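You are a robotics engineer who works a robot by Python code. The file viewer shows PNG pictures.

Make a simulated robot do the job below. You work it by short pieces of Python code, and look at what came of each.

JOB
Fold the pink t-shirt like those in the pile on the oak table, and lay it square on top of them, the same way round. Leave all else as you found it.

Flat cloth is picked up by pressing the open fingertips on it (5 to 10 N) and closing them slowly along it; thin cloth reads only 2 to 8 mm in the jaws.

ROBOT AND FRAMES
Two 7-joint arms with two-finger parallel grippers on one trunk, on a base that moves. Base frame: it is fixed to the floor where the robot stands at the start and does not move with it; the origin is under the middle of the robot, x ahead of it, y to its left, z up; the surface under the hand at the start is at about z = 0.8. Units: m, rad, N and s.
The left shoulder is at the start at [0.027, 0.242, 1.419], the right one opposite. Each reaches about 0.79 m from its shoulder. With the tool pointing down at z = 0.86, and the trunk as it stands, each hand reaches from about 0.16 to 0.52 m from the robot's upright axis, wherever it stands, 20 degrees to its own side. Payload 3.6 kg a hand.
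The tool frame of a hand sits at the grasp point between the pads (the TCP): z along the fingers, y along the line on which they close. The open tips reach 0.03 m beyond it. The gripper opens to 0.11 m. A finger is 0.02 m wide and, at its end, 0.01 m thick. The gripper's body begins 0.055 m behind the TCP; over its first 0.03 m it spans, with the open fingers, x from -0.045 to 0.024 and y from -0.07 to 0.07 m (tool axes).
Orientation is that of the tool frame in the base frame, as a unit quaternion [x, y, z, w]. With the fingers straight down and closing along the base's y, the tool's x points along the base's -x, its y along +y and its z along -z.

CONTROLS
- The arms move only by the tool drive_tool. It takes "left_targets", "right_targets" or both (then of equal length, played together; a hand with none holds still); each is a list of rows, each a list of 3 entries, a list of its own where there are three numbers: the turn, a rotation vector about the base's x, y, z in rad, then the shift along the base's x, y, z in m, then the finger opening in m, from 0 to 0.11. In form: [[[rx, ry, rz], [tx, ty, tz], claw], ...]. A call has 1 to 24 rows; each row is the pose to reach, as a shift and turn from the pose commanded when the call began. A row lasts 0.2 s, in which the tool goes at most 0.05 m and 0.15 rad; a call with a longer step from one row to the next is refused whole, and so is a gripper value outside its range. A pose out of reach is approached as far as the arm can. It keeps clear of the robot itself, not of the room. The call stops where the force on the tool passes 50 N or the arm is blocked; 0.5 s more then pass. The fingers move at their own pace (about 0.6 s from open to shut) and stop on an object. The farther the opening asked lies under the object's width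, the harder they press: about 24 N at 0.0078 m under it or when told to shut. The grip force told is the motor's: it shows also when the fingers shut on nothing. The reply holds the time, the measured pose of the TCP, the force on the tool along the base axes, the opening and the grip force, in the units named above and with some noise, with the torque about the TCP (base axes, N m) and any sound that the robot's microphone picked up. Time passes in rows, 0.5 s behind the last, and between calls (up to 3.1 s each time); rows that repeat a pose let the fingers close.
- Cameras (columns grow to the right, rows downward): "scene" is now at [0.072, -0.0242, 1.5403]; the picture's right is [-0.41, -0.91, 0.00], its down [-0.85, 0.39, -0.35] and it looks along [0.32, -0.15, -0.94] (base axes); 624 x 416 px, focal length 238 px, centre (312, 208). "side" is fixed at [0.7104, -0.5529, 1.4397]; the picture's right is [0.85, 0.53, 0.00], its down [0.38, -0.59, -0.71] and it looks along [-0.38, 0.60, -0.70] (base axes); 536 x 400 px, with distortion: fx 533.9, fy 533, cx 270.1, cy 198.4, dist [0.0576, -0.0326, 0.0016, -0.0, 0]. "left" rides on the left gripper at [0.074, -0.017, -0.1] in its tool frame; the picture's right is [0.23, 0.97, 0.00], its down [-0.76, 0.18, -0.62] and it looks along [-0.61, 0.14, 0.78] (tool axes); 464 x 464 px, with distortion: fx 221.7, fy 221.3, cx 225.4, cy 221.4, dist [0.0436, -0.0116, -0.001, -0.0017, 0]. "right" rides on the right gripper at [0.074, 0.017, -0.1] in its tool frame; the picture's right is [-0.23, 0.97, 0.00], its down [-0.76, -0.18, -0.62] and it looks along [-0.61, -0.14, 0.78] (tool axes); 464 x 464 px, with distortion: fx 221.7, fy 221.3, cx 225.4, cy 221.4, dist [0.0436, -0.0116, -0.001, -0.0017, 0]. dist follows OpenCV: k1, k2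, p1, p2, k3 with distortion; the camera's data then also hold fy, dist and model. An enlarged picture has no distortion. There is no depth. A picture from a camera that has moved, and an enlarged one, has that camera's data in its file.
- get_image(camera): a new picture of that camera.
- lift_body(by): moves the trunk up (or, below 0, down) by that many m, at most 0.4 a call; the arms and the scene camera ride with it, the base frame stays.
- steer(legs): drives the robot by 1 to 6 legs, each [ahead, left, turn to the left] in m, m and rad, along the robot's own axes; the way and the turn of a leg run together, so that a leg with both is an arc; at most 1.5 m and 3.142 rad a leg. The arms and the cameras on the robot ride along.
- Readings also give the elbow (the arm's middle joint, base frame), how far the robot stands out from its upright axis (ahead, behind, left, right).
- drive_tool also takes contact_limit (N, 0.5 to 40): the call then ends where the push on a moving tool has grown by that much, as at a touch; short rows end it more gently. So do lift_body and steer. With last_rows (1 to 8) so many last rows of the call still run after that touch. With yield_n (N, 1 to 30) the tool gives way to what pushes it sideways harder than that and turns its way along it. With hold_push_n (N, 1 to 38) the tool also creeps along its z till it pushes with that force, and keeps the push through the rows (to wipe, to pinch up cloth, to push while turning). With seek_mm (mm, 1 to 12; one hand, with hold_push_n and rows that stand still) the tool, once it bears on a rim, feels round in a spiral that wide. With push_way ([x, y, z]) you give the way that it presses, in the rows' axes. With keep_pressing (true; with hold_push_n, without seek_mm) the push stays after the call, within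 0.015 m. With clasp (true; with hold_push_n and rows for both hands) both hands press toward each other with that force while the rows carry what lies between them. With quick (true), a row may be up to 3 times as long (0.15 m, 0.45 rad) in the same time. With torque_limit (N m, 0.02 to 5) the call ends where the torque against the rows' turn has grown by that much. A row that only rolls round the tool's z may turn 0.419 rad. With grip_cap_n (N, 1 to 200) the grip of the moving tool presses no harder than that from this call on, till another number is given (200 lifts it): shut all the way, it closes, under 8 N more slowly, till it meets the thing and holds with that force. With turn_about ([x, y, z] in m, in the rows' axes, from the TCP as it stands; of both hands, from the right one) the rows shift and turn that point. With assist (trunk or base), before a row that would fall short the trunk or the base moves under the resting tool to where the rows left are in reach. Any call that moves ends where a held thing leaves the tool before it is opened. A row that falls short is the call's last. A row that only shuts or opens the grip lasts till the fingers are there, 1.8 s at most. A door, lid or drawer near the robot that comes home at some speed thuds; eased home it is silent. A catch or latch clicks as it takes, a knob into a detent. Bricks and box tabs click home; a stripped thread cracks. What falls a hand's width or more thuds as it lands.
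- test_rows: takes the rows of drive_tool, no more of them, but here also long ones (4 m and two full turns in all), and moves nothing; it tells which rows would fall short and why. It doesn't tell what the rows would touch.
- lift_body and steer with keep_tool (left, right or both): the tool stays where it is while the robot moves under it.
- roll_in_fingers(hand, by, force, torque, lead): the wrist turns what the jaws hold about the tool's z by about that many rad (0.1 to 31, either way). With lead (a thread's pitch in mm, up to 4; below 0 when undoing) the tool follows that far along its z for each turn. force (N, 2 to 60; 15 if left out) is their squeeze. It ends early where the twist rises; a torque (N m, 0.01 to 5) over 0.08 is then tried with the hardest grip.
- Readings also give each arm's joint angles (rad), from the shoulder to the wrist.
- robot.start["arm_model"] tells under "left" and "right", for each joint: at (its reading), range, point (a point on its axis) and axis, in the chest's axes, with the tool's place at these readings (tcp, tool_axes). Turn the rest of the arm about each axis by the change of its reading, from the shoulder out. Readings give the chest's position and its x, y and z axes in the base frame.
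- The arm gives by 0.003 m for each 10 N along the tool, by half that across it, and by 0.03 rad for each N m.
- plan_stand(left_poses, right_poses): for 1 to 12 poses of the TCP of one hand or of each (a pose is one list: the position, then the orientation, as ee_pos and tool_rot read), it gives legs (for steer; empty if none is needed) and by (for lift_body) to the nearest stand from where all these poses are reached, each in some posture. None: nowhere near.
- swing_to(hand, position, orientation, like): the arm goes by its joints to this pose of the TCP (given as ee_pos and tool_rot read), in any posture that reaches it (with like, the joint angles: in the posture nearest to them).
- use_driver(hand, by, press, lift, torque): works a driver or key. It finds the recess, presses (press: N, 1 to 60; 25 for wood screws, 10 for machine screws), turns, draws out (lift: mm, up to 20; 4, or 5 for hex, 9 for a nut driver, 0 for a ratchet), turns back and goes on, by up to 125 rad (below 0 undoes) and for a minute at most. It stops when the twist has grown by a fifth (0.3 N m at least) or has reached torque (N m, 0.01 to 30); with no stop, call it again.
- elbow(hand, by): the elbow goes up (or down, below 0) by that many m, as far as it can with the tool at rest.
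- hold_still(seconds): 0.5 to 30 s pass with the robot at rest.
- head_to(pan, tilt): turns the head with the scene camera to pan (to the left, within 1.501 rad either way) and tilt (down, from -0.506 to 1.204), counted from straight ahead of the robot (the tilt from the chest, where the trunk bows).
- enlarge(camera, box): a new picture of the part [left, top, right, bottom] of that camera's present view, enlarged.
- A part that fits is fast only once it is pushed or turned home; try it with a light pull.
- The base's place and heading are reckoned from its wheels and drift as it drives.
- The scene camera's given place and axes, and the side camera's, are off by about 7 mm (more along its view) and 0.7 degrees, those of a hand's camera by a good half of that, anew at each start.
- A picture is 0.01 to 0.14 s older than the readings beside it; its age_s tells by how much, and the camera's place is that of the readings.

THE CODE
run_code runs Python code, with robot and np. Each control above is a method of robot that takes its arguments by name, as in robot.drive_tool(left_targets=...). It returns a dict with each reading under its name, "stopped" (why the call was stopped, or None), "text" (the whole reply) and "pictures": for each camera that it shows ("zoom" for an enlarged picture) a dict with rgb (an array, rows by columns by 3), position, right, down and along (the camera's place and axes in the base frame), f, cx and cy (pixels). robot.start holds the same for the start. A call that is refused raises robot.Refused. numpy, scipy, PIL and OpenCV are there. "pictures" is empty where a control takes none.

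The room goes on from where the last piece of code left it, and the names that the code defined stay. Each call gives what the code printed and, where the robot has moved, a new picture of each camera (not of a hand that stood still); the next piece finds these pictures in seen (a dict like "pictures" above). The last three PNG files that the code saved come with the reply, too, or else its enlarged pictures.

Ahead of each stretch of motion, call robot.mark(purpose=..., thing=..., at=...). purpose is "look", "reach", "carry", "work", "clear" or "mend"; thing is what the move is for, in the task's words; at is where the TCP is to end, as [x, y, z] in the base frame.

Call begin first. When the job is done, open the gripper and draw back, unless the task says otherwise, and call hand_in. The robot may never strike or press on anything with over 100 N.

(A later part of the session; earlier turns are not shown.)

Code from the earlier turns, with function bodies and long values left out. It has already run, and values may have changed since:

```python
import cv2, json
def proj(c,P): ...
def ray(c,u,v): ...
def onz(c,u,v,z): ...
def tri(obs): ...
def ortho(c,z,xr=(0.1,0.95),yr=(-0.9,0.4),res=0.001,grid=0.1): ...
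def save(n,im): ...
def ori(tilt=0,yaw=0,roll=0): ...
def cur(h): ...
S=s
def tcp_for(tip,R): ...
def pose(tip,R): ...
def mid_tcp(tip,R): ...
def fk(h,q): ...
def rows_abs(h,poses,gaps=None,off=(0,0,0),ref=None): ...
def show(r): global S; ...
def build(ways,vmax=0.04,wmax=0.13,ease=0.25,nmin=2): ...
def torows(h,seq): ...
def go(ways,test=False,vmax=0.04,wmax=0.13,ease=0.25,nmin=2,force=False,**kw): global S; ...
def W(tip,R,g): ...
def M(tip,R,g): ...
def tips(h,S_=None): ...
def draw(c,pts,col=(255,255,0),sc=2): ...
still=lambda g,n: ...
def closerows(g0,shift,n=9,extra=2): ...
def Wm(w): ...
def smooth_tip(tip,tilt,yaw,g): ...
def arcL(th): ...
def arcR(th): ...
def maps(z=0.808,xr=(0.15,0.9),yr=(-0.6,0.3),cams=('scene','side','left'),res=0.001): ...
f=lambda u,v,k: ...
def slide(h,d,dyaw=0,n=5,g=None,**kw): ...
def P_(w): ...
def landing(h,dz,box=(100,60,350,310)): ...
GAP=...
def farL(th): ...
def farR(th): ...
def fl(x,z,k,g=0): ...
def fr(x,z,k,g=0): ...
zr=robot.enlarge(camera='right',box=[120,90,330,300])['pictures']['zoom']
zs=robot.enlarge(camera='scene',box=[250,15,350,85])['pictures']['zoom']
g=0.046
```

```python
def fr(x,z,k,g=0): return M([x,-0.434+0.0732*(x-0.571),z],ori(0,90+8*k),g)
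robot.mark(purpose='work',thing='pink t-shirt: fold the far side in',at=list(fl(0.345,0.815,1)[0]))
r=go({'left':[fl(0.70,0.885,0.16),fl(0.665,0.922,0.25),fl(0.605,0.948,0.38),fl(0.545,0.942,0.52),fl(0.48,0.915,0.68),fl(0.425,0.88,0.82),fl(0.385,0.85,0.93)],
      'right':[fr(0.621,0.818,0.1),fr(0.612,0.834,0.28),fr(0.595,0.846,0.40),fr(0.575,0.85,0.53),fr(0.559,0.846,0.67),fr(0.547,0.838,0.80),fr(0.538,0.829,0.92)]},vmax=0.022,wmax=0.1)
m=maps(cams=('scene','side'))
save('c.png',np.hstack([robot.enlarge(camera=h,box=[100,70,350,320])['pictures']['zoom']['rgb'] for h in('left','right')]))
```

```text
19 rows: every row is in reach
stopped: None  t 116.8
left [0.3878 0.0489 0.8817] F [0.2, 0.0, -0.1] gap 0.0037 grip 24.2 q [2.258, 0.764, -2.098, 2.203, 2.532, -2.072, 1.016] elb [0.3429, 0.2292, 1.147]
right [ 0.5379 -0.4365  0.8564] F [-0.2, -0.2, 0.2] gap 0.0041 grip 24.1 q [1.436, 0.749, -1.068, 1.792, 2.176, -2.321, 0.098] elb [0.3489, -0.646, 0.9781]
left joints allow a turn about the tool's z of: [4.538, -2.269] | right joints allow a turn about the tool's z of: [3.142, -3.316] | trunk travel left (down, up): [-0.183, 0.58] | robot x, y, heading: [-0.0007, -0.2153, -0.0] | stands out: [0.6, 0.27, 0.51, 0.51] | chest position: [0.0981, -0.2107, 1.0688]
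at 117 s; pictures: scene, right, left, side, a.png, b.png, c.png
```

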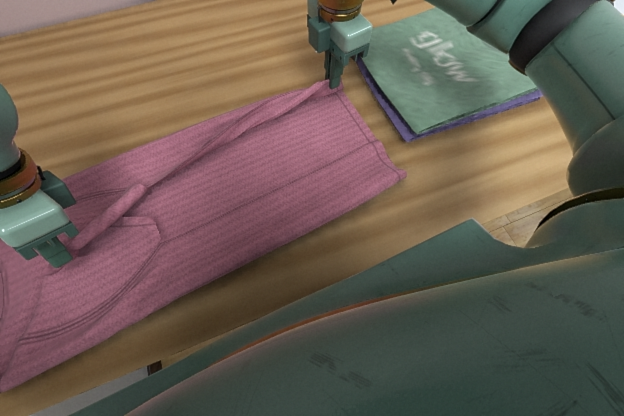

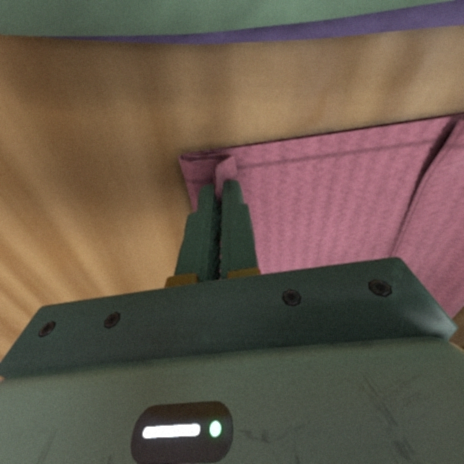

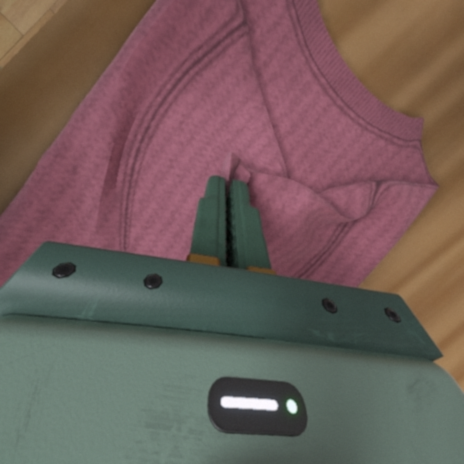

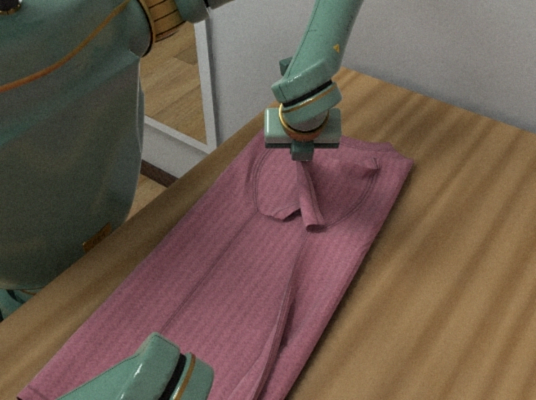

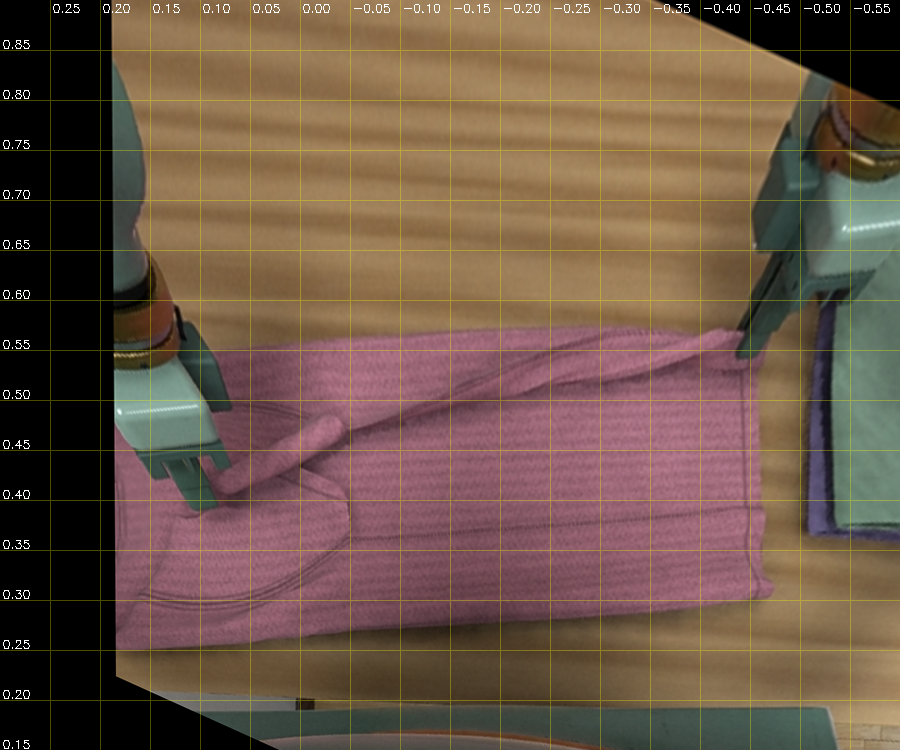

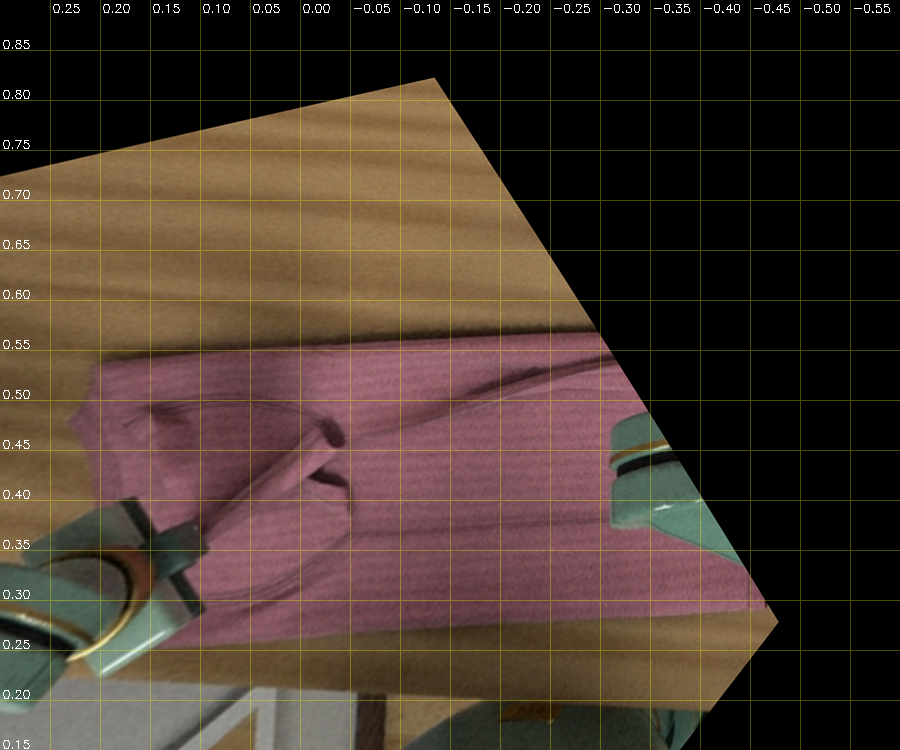

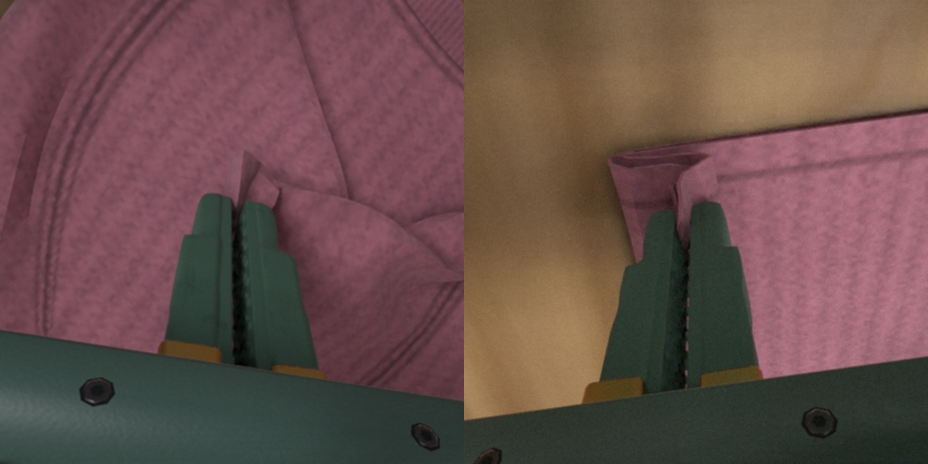

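```python
r=go({'left':[fl(0.372,0.834,0.97),fl(0.360,0.818,1.0)],'right':[fr(0.536,0.822,0.96),fr(0.536,0.814,1.0)]},vmax=0.012)
pl=np.array([0.360,0.064+0.0732*(0.36-0.535),0.818]); dl=np.array([-0.81,-0.59,0]); RLl=ori(-28,-53)
pr=np.array([0.536,-0.4366,0.814]); dr=np.array([-0.99,-0.12,0]); RRl=ori(0,98)
robot.mark(purpose='clear',thing='pink t-shirt',at=[0.45,-0.44,0.89])
r=go({'left':[W(pl+0.004*dl,RLl,0.014),W(pl+0.022*dl-[0,0,0.001],RLl,0.024),W(pl+0.05*dl-[0,0,0.001],RLl,0.024),W(pl+0.058*dl+[0,0,0.025],RLl,0.024),W(pl+0.05*dl+[0,0,0.06],ori(-22,-53),0.03)],
      'right':[M(pr+0.004*dr,RRl,0.014),M(pr+0.03*dr-[0,0,0.001],RRl,0.024),M(pr+0.075*dr-[0,0,0.001],RRl,0.024),M(pr+0.088*dr+[0,0,0.02],RRl,0.024),M(pr+0.09*dr+[0,0,0.055],RRl,0.03)]},vmax=0.013)
m=maps(cams=('scene','side'))
save('c.png',robot.enlarge(camera='scene',box=[180,50,420,210])['pictures']['zoom']['rgb'])
```

```text
4 rows: every row is in reach
stopped: None  t 118.5
left [0.3633 0.0461 0.8491] F [0.8, -0.4, 0.4] gap 0.0033 grip 23.9 q [2.178, 0.778, -2.124, 2.258, 2.433, -1.979, 1.1] elb [0.347, 0.2329, 1.1271]
right [ 0.5352 -0.4363  0.8446] F [-0.5, -0.7, 2.1] gap 0.0041 grip 24.4 q [1.398, 0.749, -1.058, 1.803, 2.133, -2.304, 0.063] elb [0.3451, -0.646, 0.9699]
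left joints allow a turn about the tool's z of: [4.712, -2.269] | right joints allow a turn about the tool's z of: [3.142, -3.316] | trunk travel left (down, up): [-0.183, 0.58] | robot x, y, heading: [-0.0007, -0.2153, -0.0] | stands out: [0.59, 0.27, 0.52, 0.51] | chest position: [0.0978, -0.2107, 1.0688]
14 rows: every row is in reach
stopped: None  t 121.7
left [0.3208 0.0204 0.9092] F [-0.5, 0.0, -0.2] gap 0.0296 grip 0.0 q [2.354, 0.81, -2.016, 2.459, 2.587, -1.93, 1.213] elb [0.326, 0.2389, 1.1671]
right [ 0.4473 -0.4472  0.8976] F [-0.2, 0.2, 0.1] gap 0.0303 grip 0.1 q [1.541, 0.963, -1.122, 2.178, 2.382, -2.311, 0.312] elb [0.3121, -0.693, 1.0159]
left joints allow a turn about the tool's z of: [4.538, -2.269] | right joints allow a turn about the tool's z of: [2.967, -3.665] | trunk travel left (down, up): [-0.183, 0.58] | robot x, y, heading: [-0.0007, -0.2153, -0.0] | stands out: [0.51, 0.27, 0.52, 0.55] | chest position: [0.0976, -0.2105, 1.069]
at 122 s; pictures: scene, right, left, side, a.png, b.png, c.png
```

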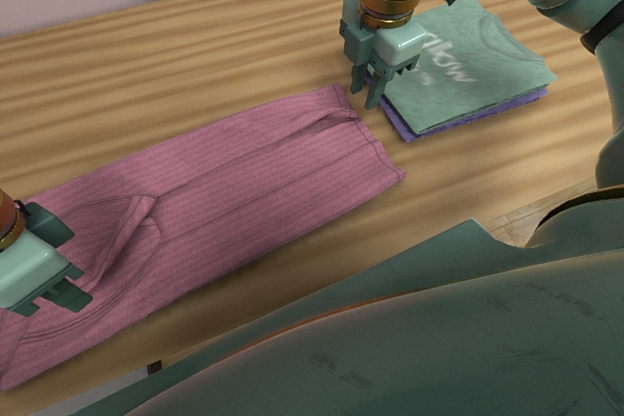

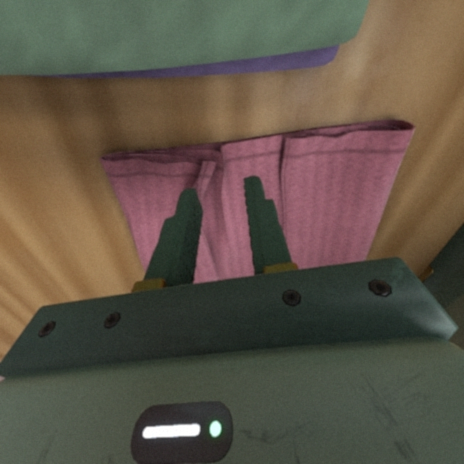

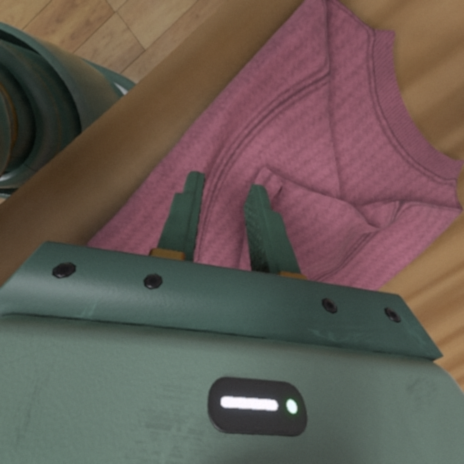

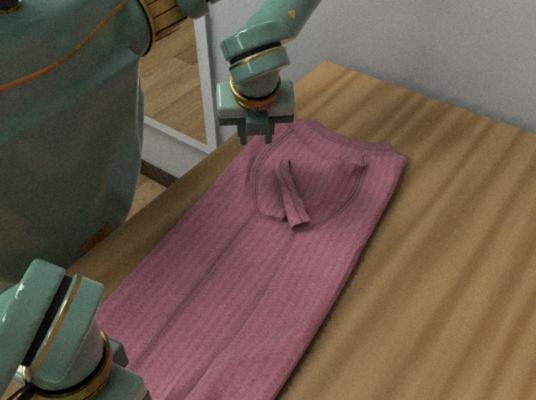

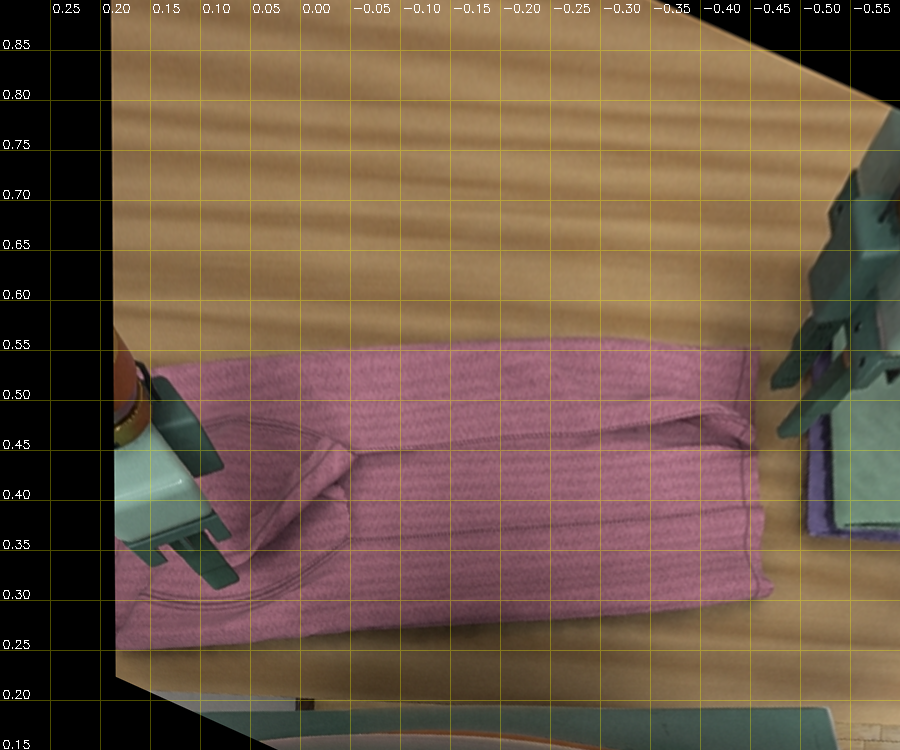

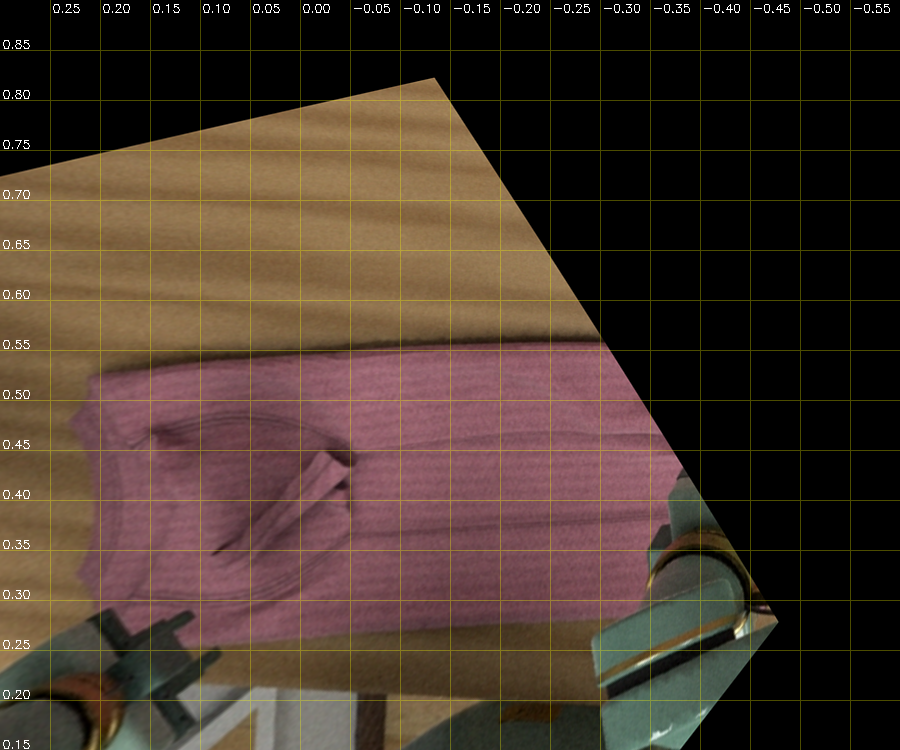

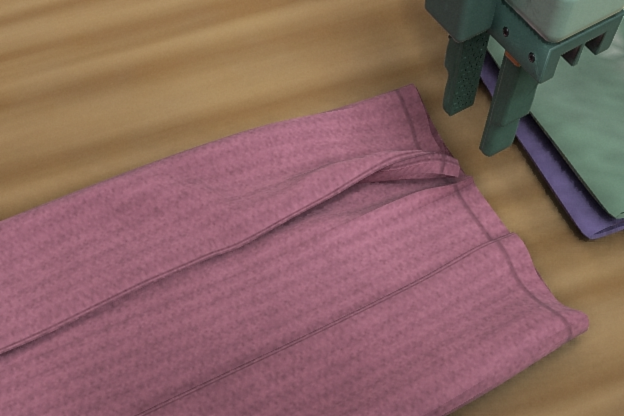

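```python
zd=robot.enlarge(camera='side',box=[240,135,390,250])['pictures']['zoom']
zs=robot.enlarge(camera='scene',box=[70,175,190,295])['pictures']['zoom']
zs2=robot.enlarge(camera='scene',box=[280,75,380,145])['pictures']['zoom']
zr=robot.enlarge(camera='right',box=[130,130,290,290])['pictures']['zoom']
up=lambda z:cv2.resize(z['rgb'],None,fx=1.5,fy=1.5,interpolation=cv2.INTER_CUBIC)
save('a.png',up(zd));save('b.png',up(zs));save('c.png',np.hstack([np.pad(up(zs2),((0,696-up(zs2).shape[0]),(0,0),(0,0))),up(zr)]))
```

```text
at 122 s; pictures: a.png, b.png, c.png
```

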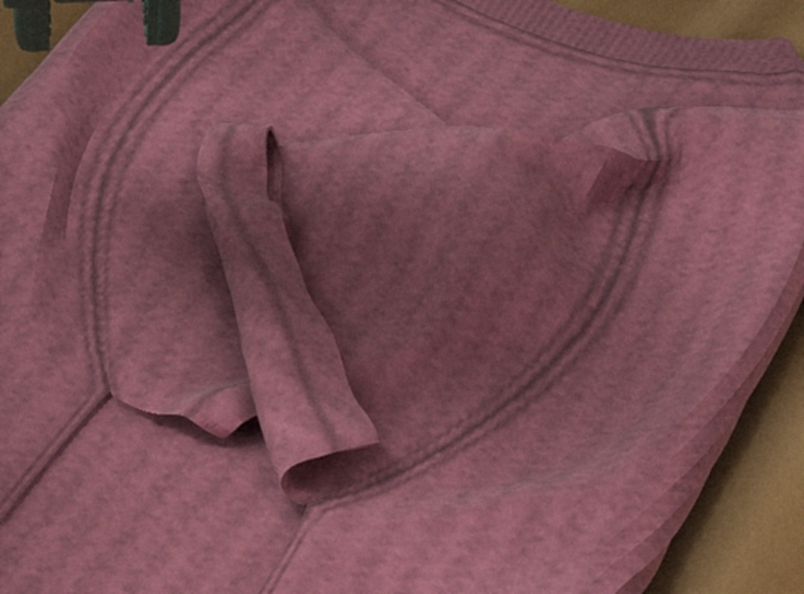

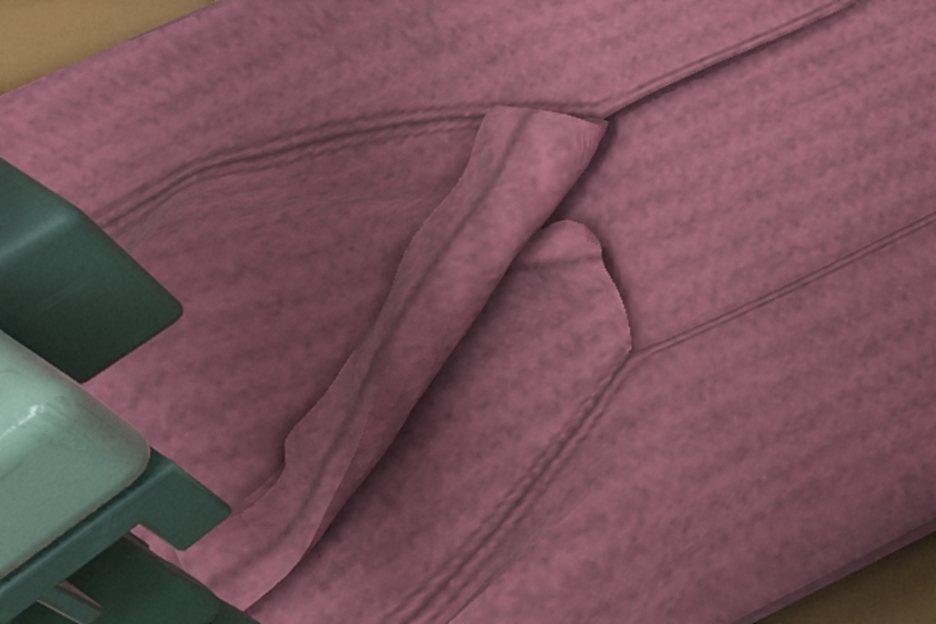

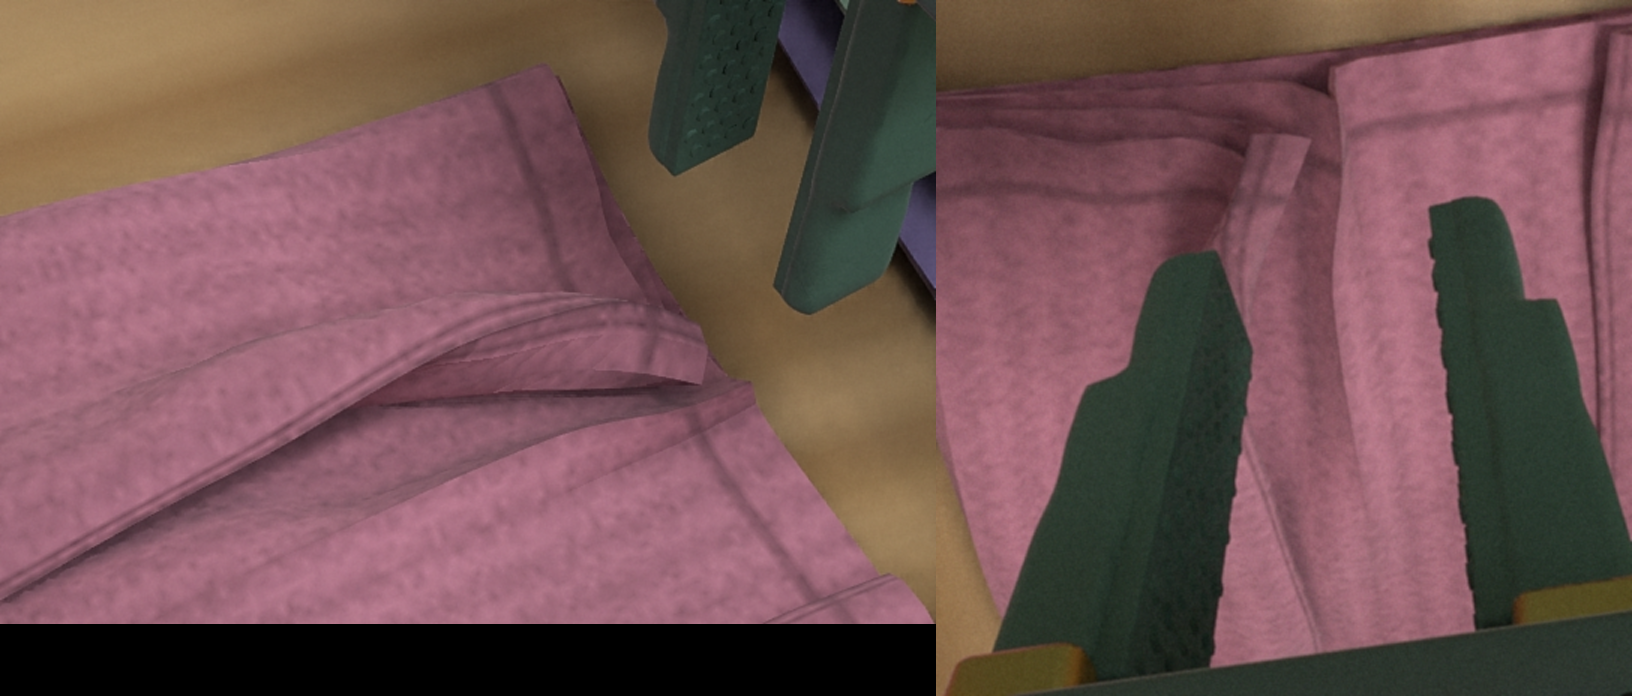

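```python
print('lowcorner',tri([(zd,*f(380,442,1.5)),(zs,*f(487,111,1.5))]))
print('stitch',tri([(zd,*f(335,451,1.5)),(zs,*f(533,108,1.5))]))
print('pit',tri([(zd,*f(308,508,1.5)),(zs,*f(598,113,1.5))]))
print('mid edge',tri([(zd,*f(318,305,1.5)),(zs,*f(357,352,1.5))]))
print('edge2',tri([(zd,*f(283,208,1.5)),(zs,*f(287,441,1.5))]))
print('hem lip',tri([(zs2,*f(703,383,1.5)),(zr,*f(1312-936,141,1.5))]), tri([(zs2,*f(752,382,1.5)),(zr,*f(1335-936,68,1.5))]))
```

```text
lowcorner (array([ 0.45560656, -0.028294  ,  0.81649869]), [0.0011, 0.0011])
stitch (array([ 0.44772977, -0.04364106,  0.82107889]), [0.0004, 0.0004])
pit (array([ 0.44664904, -0.05627385,  0.80709308]), [0.0011, 0.0011])
mid edge (array([0.40041306, 0.03116546, 0.79935287]), [0.0023, 0.0023])
edge2 (array([0.37472578, 0.04716461, 0.81447579]), [0.0011, 0.0011])
hem lip (array([ 0.4514127 , -0.44458423,  0.81470658]), [0.0027, 0.0027]) (array([ 0.44713919, -0.45656792,  0.81205536]), [0.0008, 0.0008])
at 122 s; pictures: none, as the robot has not moved
```

```python
robot.mark(purpose='reach',thing='pink t-shirt, hem corners',at=[0.532,-0.43,0.835])
show(robot.lift_body(by=0.13))
by_=S['robot x, y, heading'][1]
def pair(relys,xn,xf,z,tn=15,tf=0,dx=0):
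    Lp=[P_(W([xn-dx,by_+y,z],ori(tn,0),0)) for y in relys]; Rp=[P_(W([xf-dx,by_+y,z],ori(tf,0),0)) for y in relys]
    return robot.test_rows(left_targets=rows_abs('left',Lp),right_targets=rows_abs('right',Rp))['text'][:500]
for dx in (0,0.04):
  print('dx',dx)
  print('hem start',pair([0,0.05,0.1,0.14,0.18],0.315,0.532,0.805,dx=dx))
  print('pile +',pair([-0.05,0,0.04,0.08,0.12],0.385,0.605,0.845,dx=dx))
  print('pile -',pair([-0.05,-0.1,-0.15,-0.2,-0.25,-0.3,-0.35],0.385,0.605,0.845,dx=dx))
  print('high',pair([0.05,-0.05,-0.1,-0.15,-0.2,-0.25],0.385,0.605,1.03,dx=dx))
```

```text
stopped: None  t 123.7
left [0.3212 0.0203 1.0392] F [0.0, -0.3, -0.1] gap 0.0296 grip 0.2 q [2.37, 0.691, -2.246, 2.286, 2.529, -1.745, 0.923] elb [0.279, 0.213, 1.3401]
right [ 0.4483 -0.448   1.0274] F [-0.1, -0.1, 0.1] gap 0.0303 grip 0.1 q [1.665, 0.92, -1.449, 1.976, 2.272, -2.051, 0.037] elb [0.2809, -0.683, 1.1919]
trunk travel left (down, up): [-0.313, 0.45] | robot x, y, heading: [-0.0006, -0.2153, -0.0] | stands out: [0.51, 0.27, 0.5, 0.54] | chest position: [0.0496, -0.2109, 1.1994]
dx 0
hem start right hand would fall short: row 4, 5 (row 4: joint 2 at its end (1 is at the shoulder); short by 0.036 m and 0.0 rad; the last pose is in reach with the trunk moved by -0.3 m; with assist the robot looks for a place from which the rows are in reach)
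pile + right hand would fall short: row 3, 4, 5 (row 3: the arm is stretched; short by 0.03 m and 0.0 rad; the last pose is in reach with the trunk moved by -0.15 m; with assist the robot looks for a place from which the rows are in reach)
pile - left hand would fall short: row 4, 5, 6, 7 (row 4: joint 2 at its end (1 is at the shoulder); short by 0.007 m and 0.0 rad; no clear posture reaches the last pose from here; it does with the base 0.0 m ahead and -0.2 to the left; with assist the robot looks for a place from which the rows are in reach)
high left hand would fall short: row 5, 6 (row 5: joint 2 at its end (1 is at the shoulder); short by 0.006 m and 0.0 rad; no clear posture reaches the last pose from here; it does with the base 0.0 m ahead and -0.1 to the left; it does with the tool turned by [-0.506, 0.0, -0.14] rad about the base axes; with assist the robot looks for a place from which the rows are in reach)
right hand would fall short: row 1 (row 1: the arm is stretched; short by 0.009 m and 0.035 rad; another posture of the arm 
dx 0.04
hem start left hand would fall short: row 1, 2 (row 1: the arm would meet the robot's body; short by 0.089 m and 0.314 rad; another posture of the arm reaches the last pose; with assist the robot looks for a place from which the rows are in reach)
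right hand would fall short: row 5 (row 5: joint 2 at its end (1 is at the shoulder); short by 0.04 m and 0.0 rad; no clear posture reaches the last pose from here; it does with the base 0.1 m ahead and 0.0 to the left; it does with the tool turned by [0.367, -0
pile + right hand would fall short: row 5 (row 5: joint 2 at its end (1 is at the shoulder); short by 0.04 m and 0.0 rad; the last pose is in reach with the trunk moved by -0.2 m; with assist the robot looks for a place from which the rows are in reach)
pile - left hand would fall short: row 4, 5, 6, 7 (row 4: joint 2 at its end (1 is at the shoulder); short by 0.006 m and 0.0 rad; no clear posture reaches the last pose from here; it does with the base 0.0 m ahead and -0.2 to the left; with assist the robot looks for a place from which the rows are in reach)
high left hand would fall short: row 5, 6 (row 5: joint 2 at its end (1 is at the shoulder); short by 0.008 m and 0.0 rad; no clear posture reaches the last pose from here; it does with the base -0.071 m ahead and -0.071 to the left; it does with the tool turned by [-0.506, 0.0, -0.14] rad about the base axes; with assist the robot looks for a place from which the rows are in reach)
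at 124 s; pictures: scene, right, left, side
```

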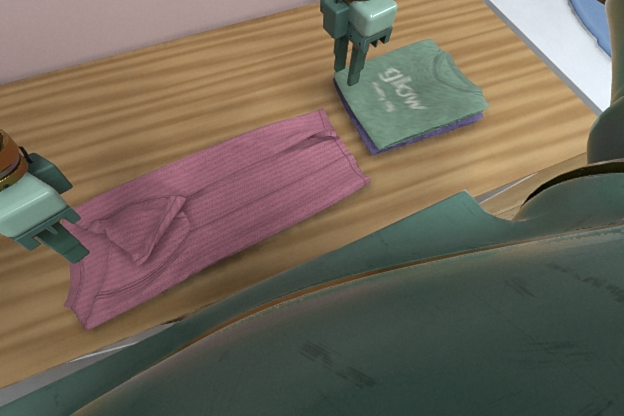

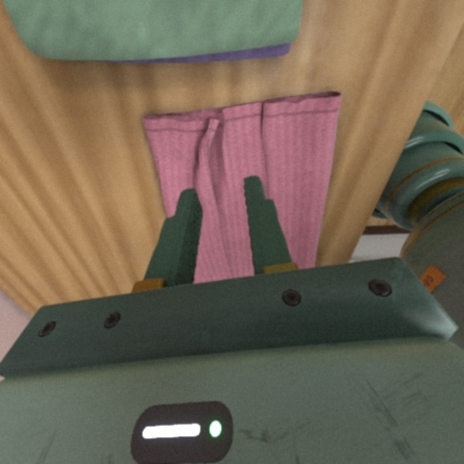

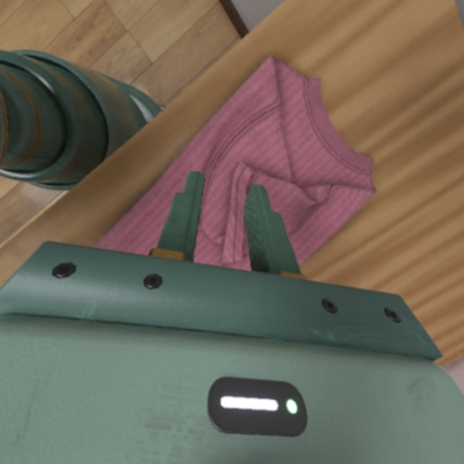

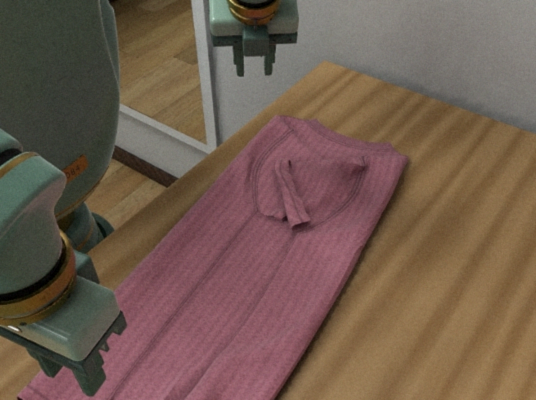

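```python
show(robot.steer(legs=[[0,-0.29,0]]))
m=maps(z=0.806,xr=(0.15,0.75),yr=(-1.0,0.3),cams=('scene','left'))
save('c.png',ortho(robot.get_image(camera='right')['pictures']['right'],0.836,xr=(0.15,0.75),yr=(-1.0,0.3),grid=0.05))
```

```text
stopped: None  t 126.3
left [ 0.3219 -0.2677  1.0398] F [0.0, -0.3, -0.2] gap 0.0296 grip 0.1 q [2.368, 0.691, -2.246, 2.285, 2.531, -1.747, 0.923] elb [0.2801, -0.0748, 1.34]
right [ 0.4502 -0.7358  1.0284] F [-0.2, -0.3, 0.2] gap 0.0303 grip 0.1 q [1.665, 0.92, -1.449, 1.977, 2.272, -2.051, 0.037] elb [0.2847, -0.9709, 1.1921]
trunk travel left (down, up): [-0.313, 0.45] | robot x, y, heading: [0.0058, -0.4976, 0.009] | stands out: [0.51, 0.27, 0.5, 0.54] | chest position: [0.0506, -0.5006, 1.1996]
at 126 s; pictures: scene, right, left, side, a.png, b.png, c.png
```

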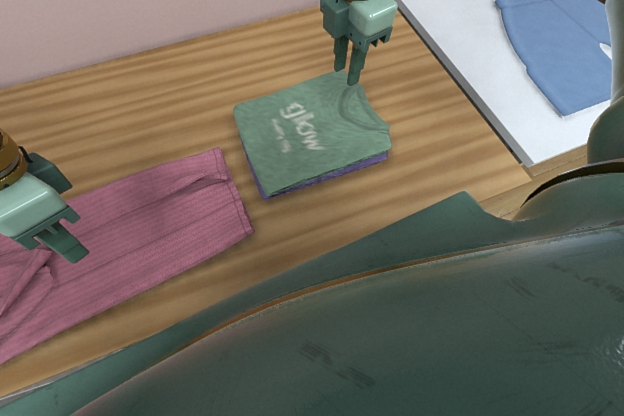

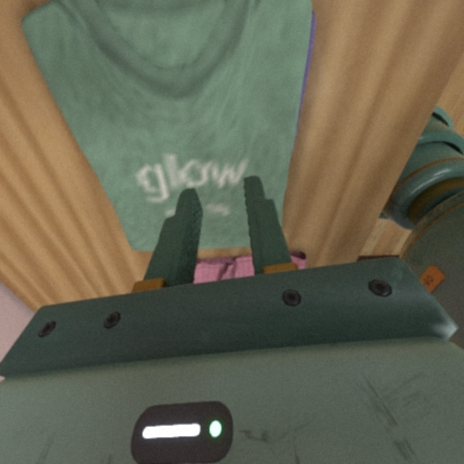

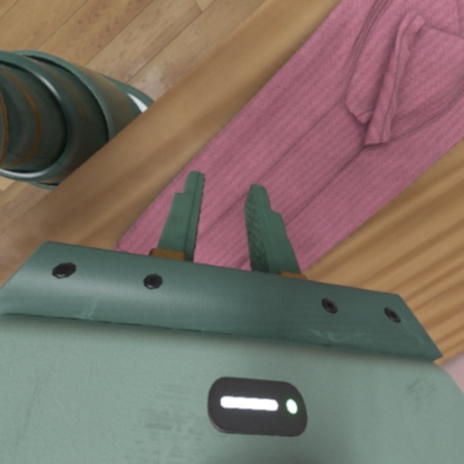

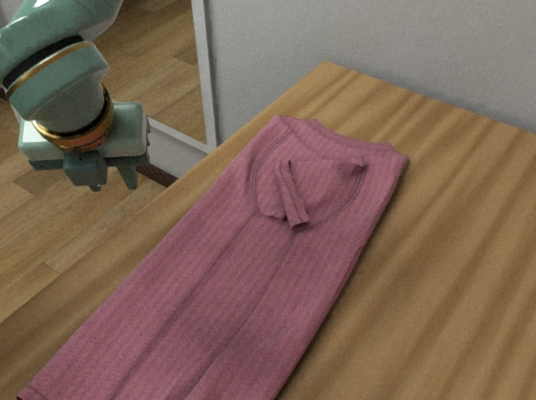

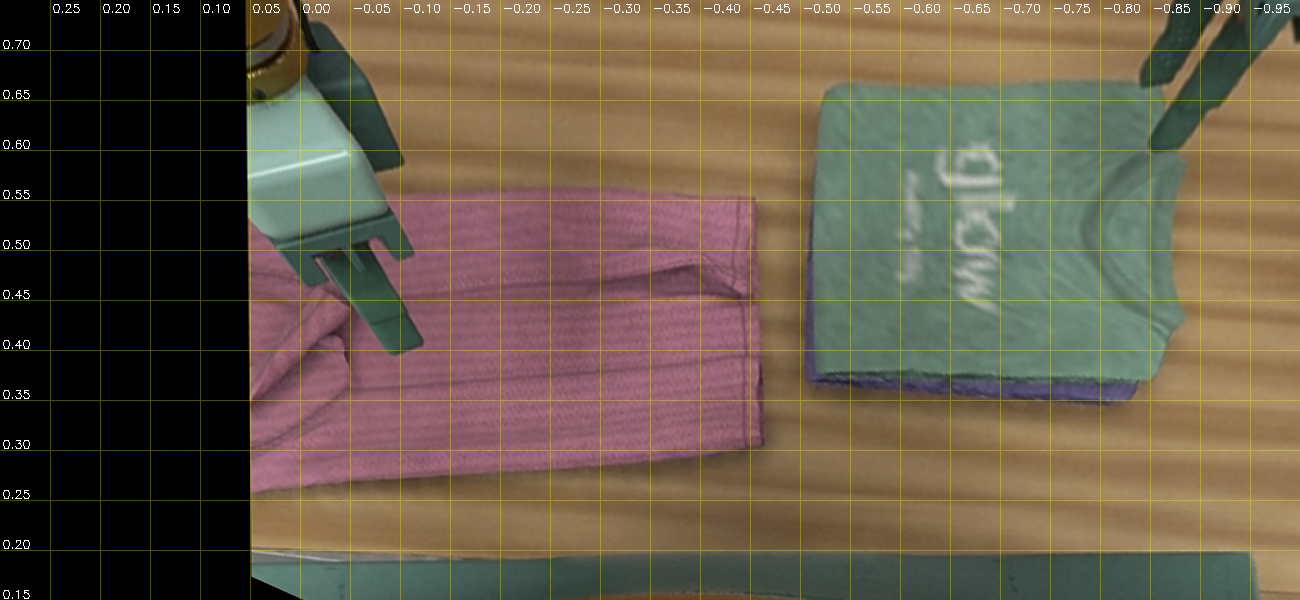

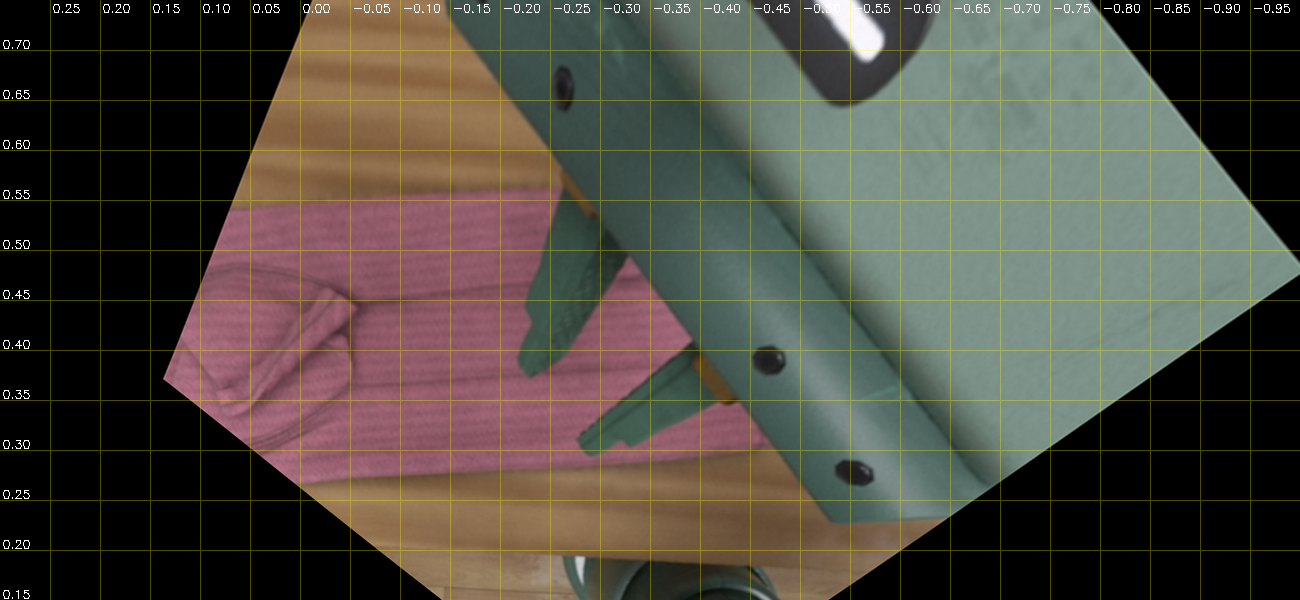

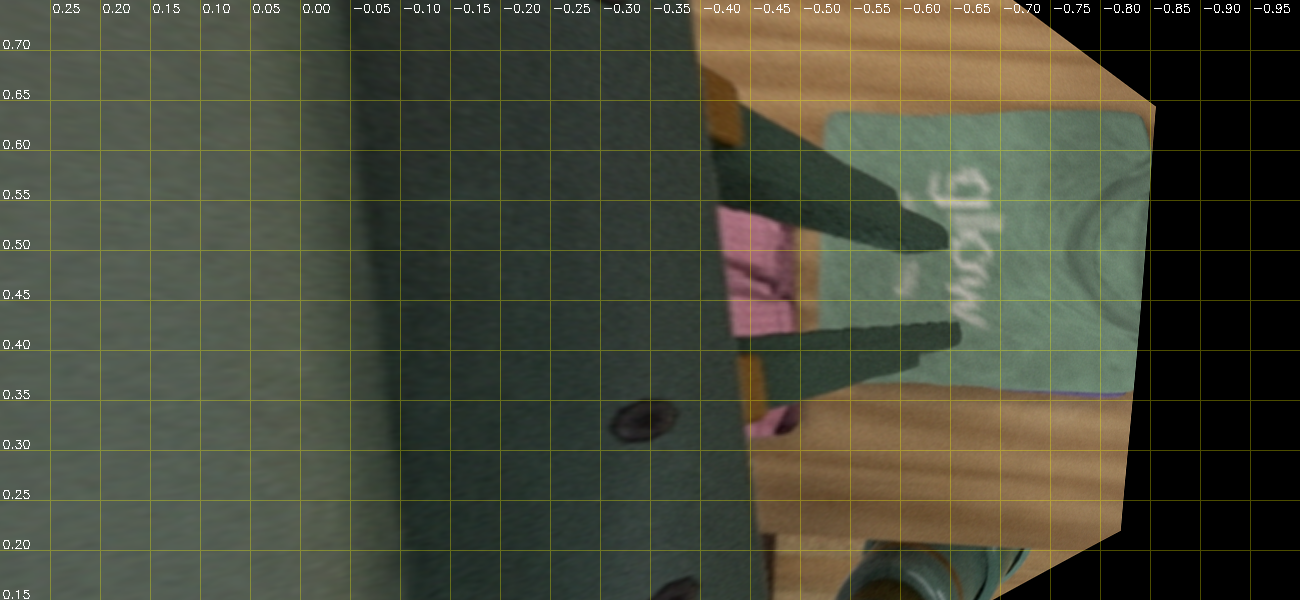

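```python
RL=ori(14,2); RR=ori(0,2)
robot.mark(purpose='reach',thing='pink t-shirt, hem corners',at=[0.534,-0.426,0.838])
r=go({'left':[W([0.318,-0.39,0.90],ori(5,-12),0.044),W([0.314,-0.433,0.832],RL,0.046)],
      'right':[M([0.53,-0.50,0.915],ori(0,25),0.044),M([0.534,-0.426,0.832],RR,0.046)]},vmax=0.04,wmax=0.135)
if r:
    zl,il=landing('left',0.023); zr,ir=landing('right',0.022); save('a.png',np.hstack([il,ir]))
```

```text
13 rows: every row is in reach
stopped: None  t 129.5
left [ 0.3156 -0.4321  0.8628] F [-0.1, 0.4, 0.1] gap 0.0444 grip 0.1 q [1.791, 0.197, -2.243, 2.272, 1.351, -1.389, 2.683] elb [0.379, -0.2169, 1.206]
right [ 0.5335 -0.4247  0.8623] F [-0.3, -0.5, 0.0] gap 0.0462 grip 0.0 q [1.492, -0.215, -1.782, 0.764, 2.002, -1.559, 1.433] elb [0.3609, -0.6449, 1.1289]
left joints allow a turn about the tool's z of: [5.934, -0.349] | right joints allow a turn about the tool's z of: [1.745, -4.363] | trunk travel left (down, up): [-0.313, 0.45] | robot x, y, heading: [0.0058, -0.4973, 0.009] | stands out: [0.59, 0.27, 0.36, 0.3] | chest position: [0.0504, -0.4991, 1.2004]
at 129 s; pictures: scene, right, left, side, a.png
```

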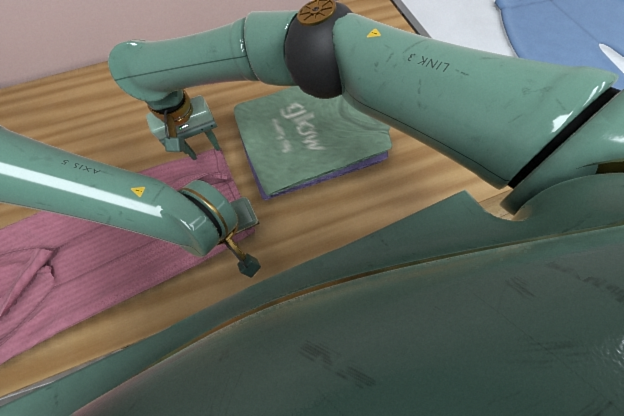

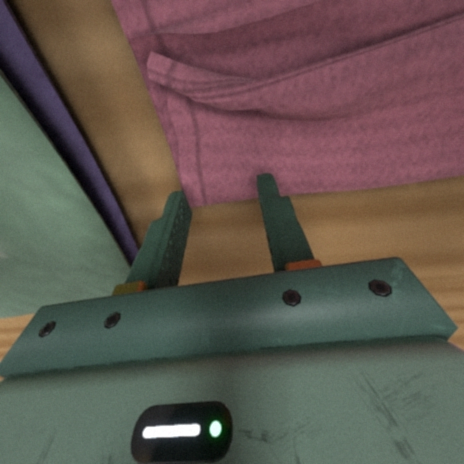

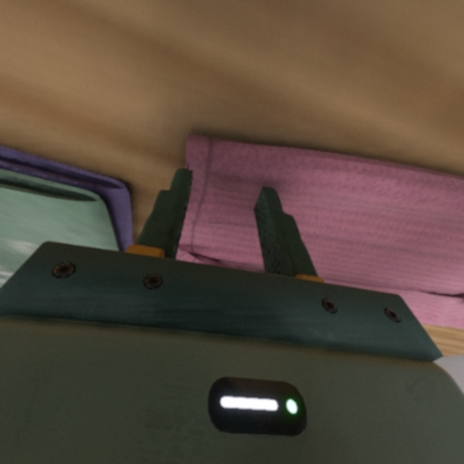

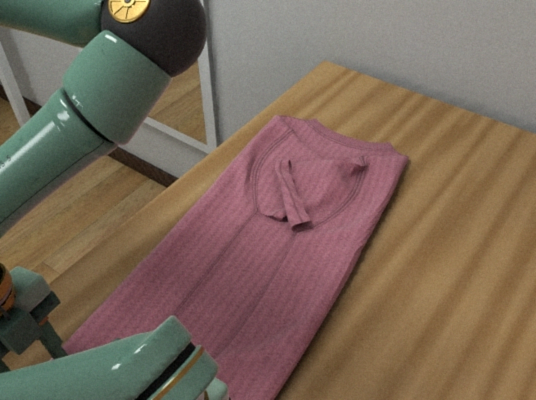

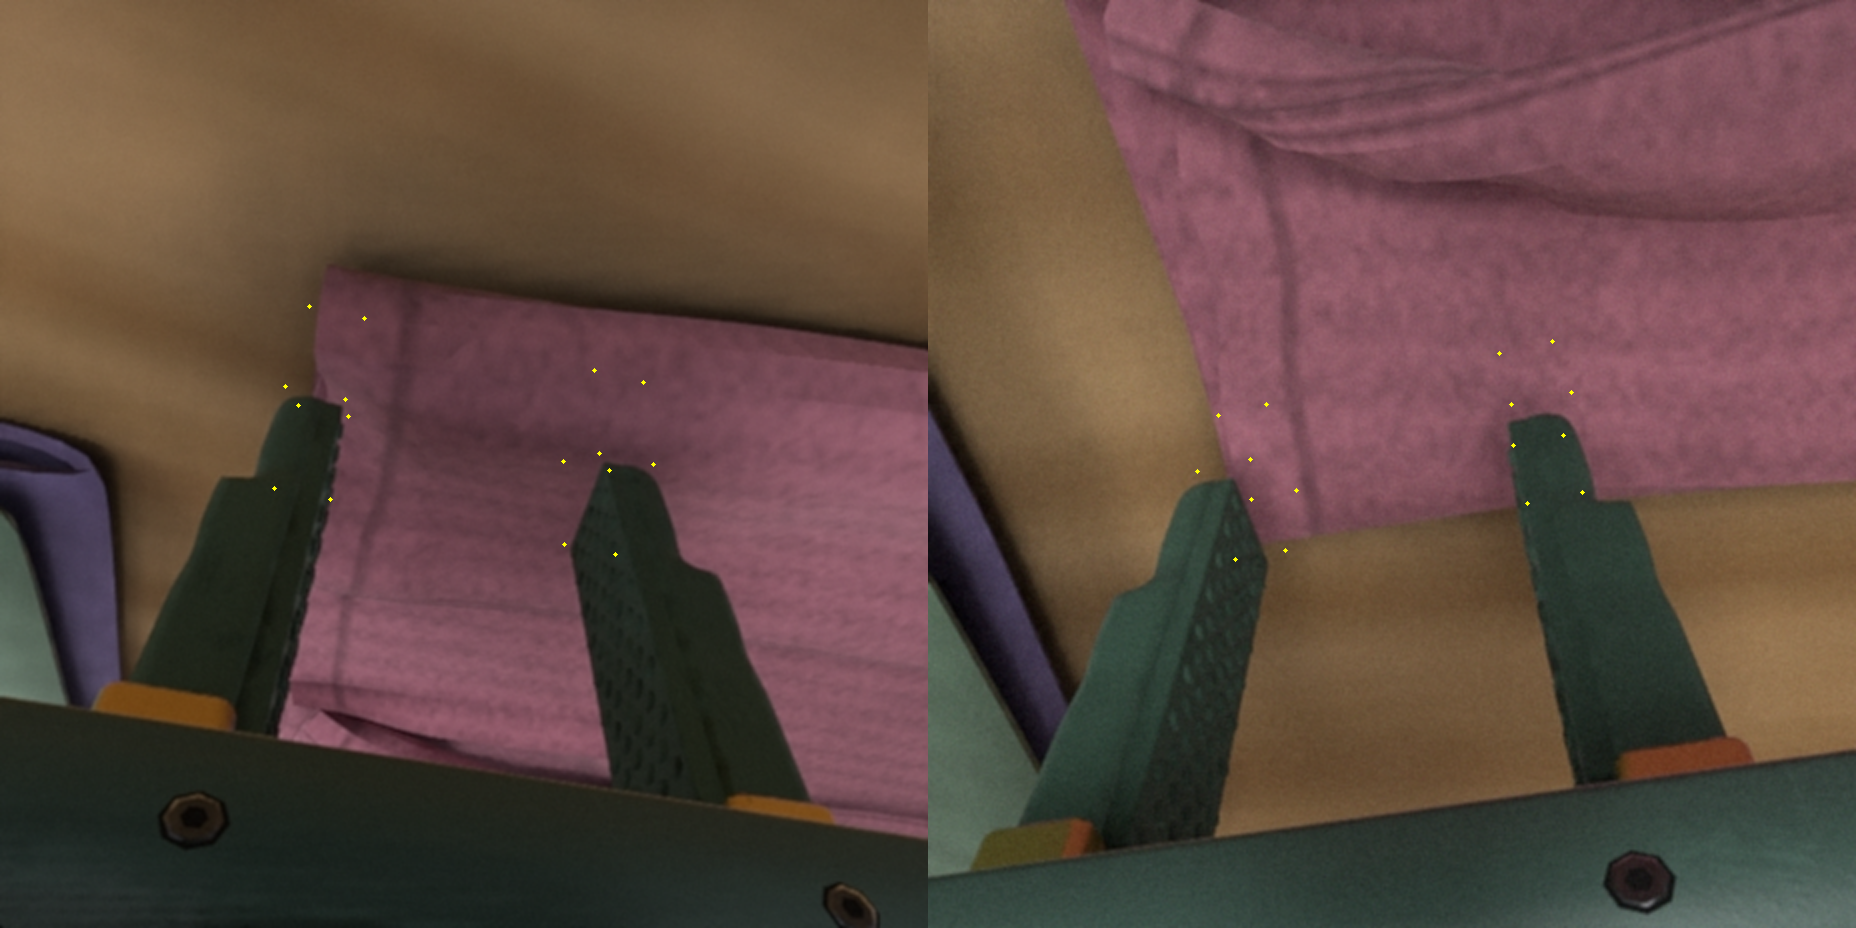

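```python
g=0.05
r=go({'left':[W([0.314,-0.430,0.811],RL,g)],'right':[M([0.534,-0.4215,0.813],RR,g)]},vmax=0.012)
show(robot.drive_tool(left_targets=still(g,4),right_targets=still(g,4),hold_push_n=7,push_way=[0,0,-1]))
for h in('left','right'): print(h,min(t[2] for t in tips(h)))
if min(S['left_force'][2],S['right_force'][2])>3.5:
    show(robot.drive_tool(left_targets=closerows(g,[-0.03,0.8,0],n=8,extra=1),right_targets=closerows(g,[-0.03,0.8,0],n=8,extra=1),hold_push_n=7,push_way=[0,0,-1]))
    GAP={'left':0,'right':0}
    robot.mark(purpose='carry',thing='pink t-shirt: hem half onto the pile',at=[0.605,-0.80,0.875])
    pl,_=cur('left'); pr,_=cur('right')
    r=go({'left':[(pl+[-0.001,-0.004,0.025],RL,0)],'right':[(pr+[0.003,-0.004,0.025],RR,0)]},vmax=0.008)
save('a.png',np.hstack([robot.enlarge(camera=h,box=[100,70,350,320])['pictures']['zoom']['rgb'] for h in('left','right')]))
save('b.png',robot.enlarge(camera='scene',box=[150,120,330,270])['pictures']['zoom']['rgb'])
```

```text
2 rows: every row is in reach
stopped: None  t 130.3
left [ 0.3168 -0.4291  0.8436] F [-0.3, 0.1, 0.4] gap 0.0507 grip 0.1 q [1.693, 0.23, -2.227, 2.236, 1.316, -1.454, 2.662] elb [0.3771, -0.2071, 1.176]
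right [ 0.5345 -0.4214  0.8427] F [-0.1, -0.3, 0.4] gap 0.0503 grip 0.0 q [1.447, -0.262, -1.787, 0.661, 1.977, -1.531, 1.372] elb [0.3531, -0.6308, 1.1161]
left joints allow a turn about the tool's z of: [5.934, -0.349] | right joints allow a turn about the tool's z of: [1.745, -4.363] | trunk travel left (down, up): [-0.313, 0.45] | robot x, y, heading: [0.0058, -0.4972, 0.009] | stands out: [0.59, 0.27, 0.36, 0.31] | chest position: [0.0504, -0.4992, 1.2]
stopped: None  t 131.5
left [ 0.3166 -0.4297  0.8353] F [-0.3, -0.1, 2.7] gap 0.0496 grip 0.1 q [1.672, 0.227, -2.236, 2.217, 1.297, -1.449, 2.658] elb [0.3759, -0.2078, 1.1691]
right [ 0.5342 -0.4216  0.8369] F [-0.4, -0.7, 4.8] gap 0.0503 grip 0.2 q [1.433, -0.271, -1.787, 0.637, 1.967, -1.522, 1.358] elb [0.351, -0.628, 1.112]
left joints allow a turn about the tool's z of: [5.76, -0.349] | right joints allow a turn about the tool's z of: [1.745, -4.363] | trunk travel left (down, up): [-0.313, 0.45] | robot x, y, heading: [0.0058, -0.4973, 0.009] | stands out: [0.59, 0.27, 0.36, 0.31] | chest position: [0.0501, -0.4993, 1.2001]
left 0.803575208445468
right 0.8068107544940349
at 132 s; pictures: scene, right, left, side, a.png, b.png
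```

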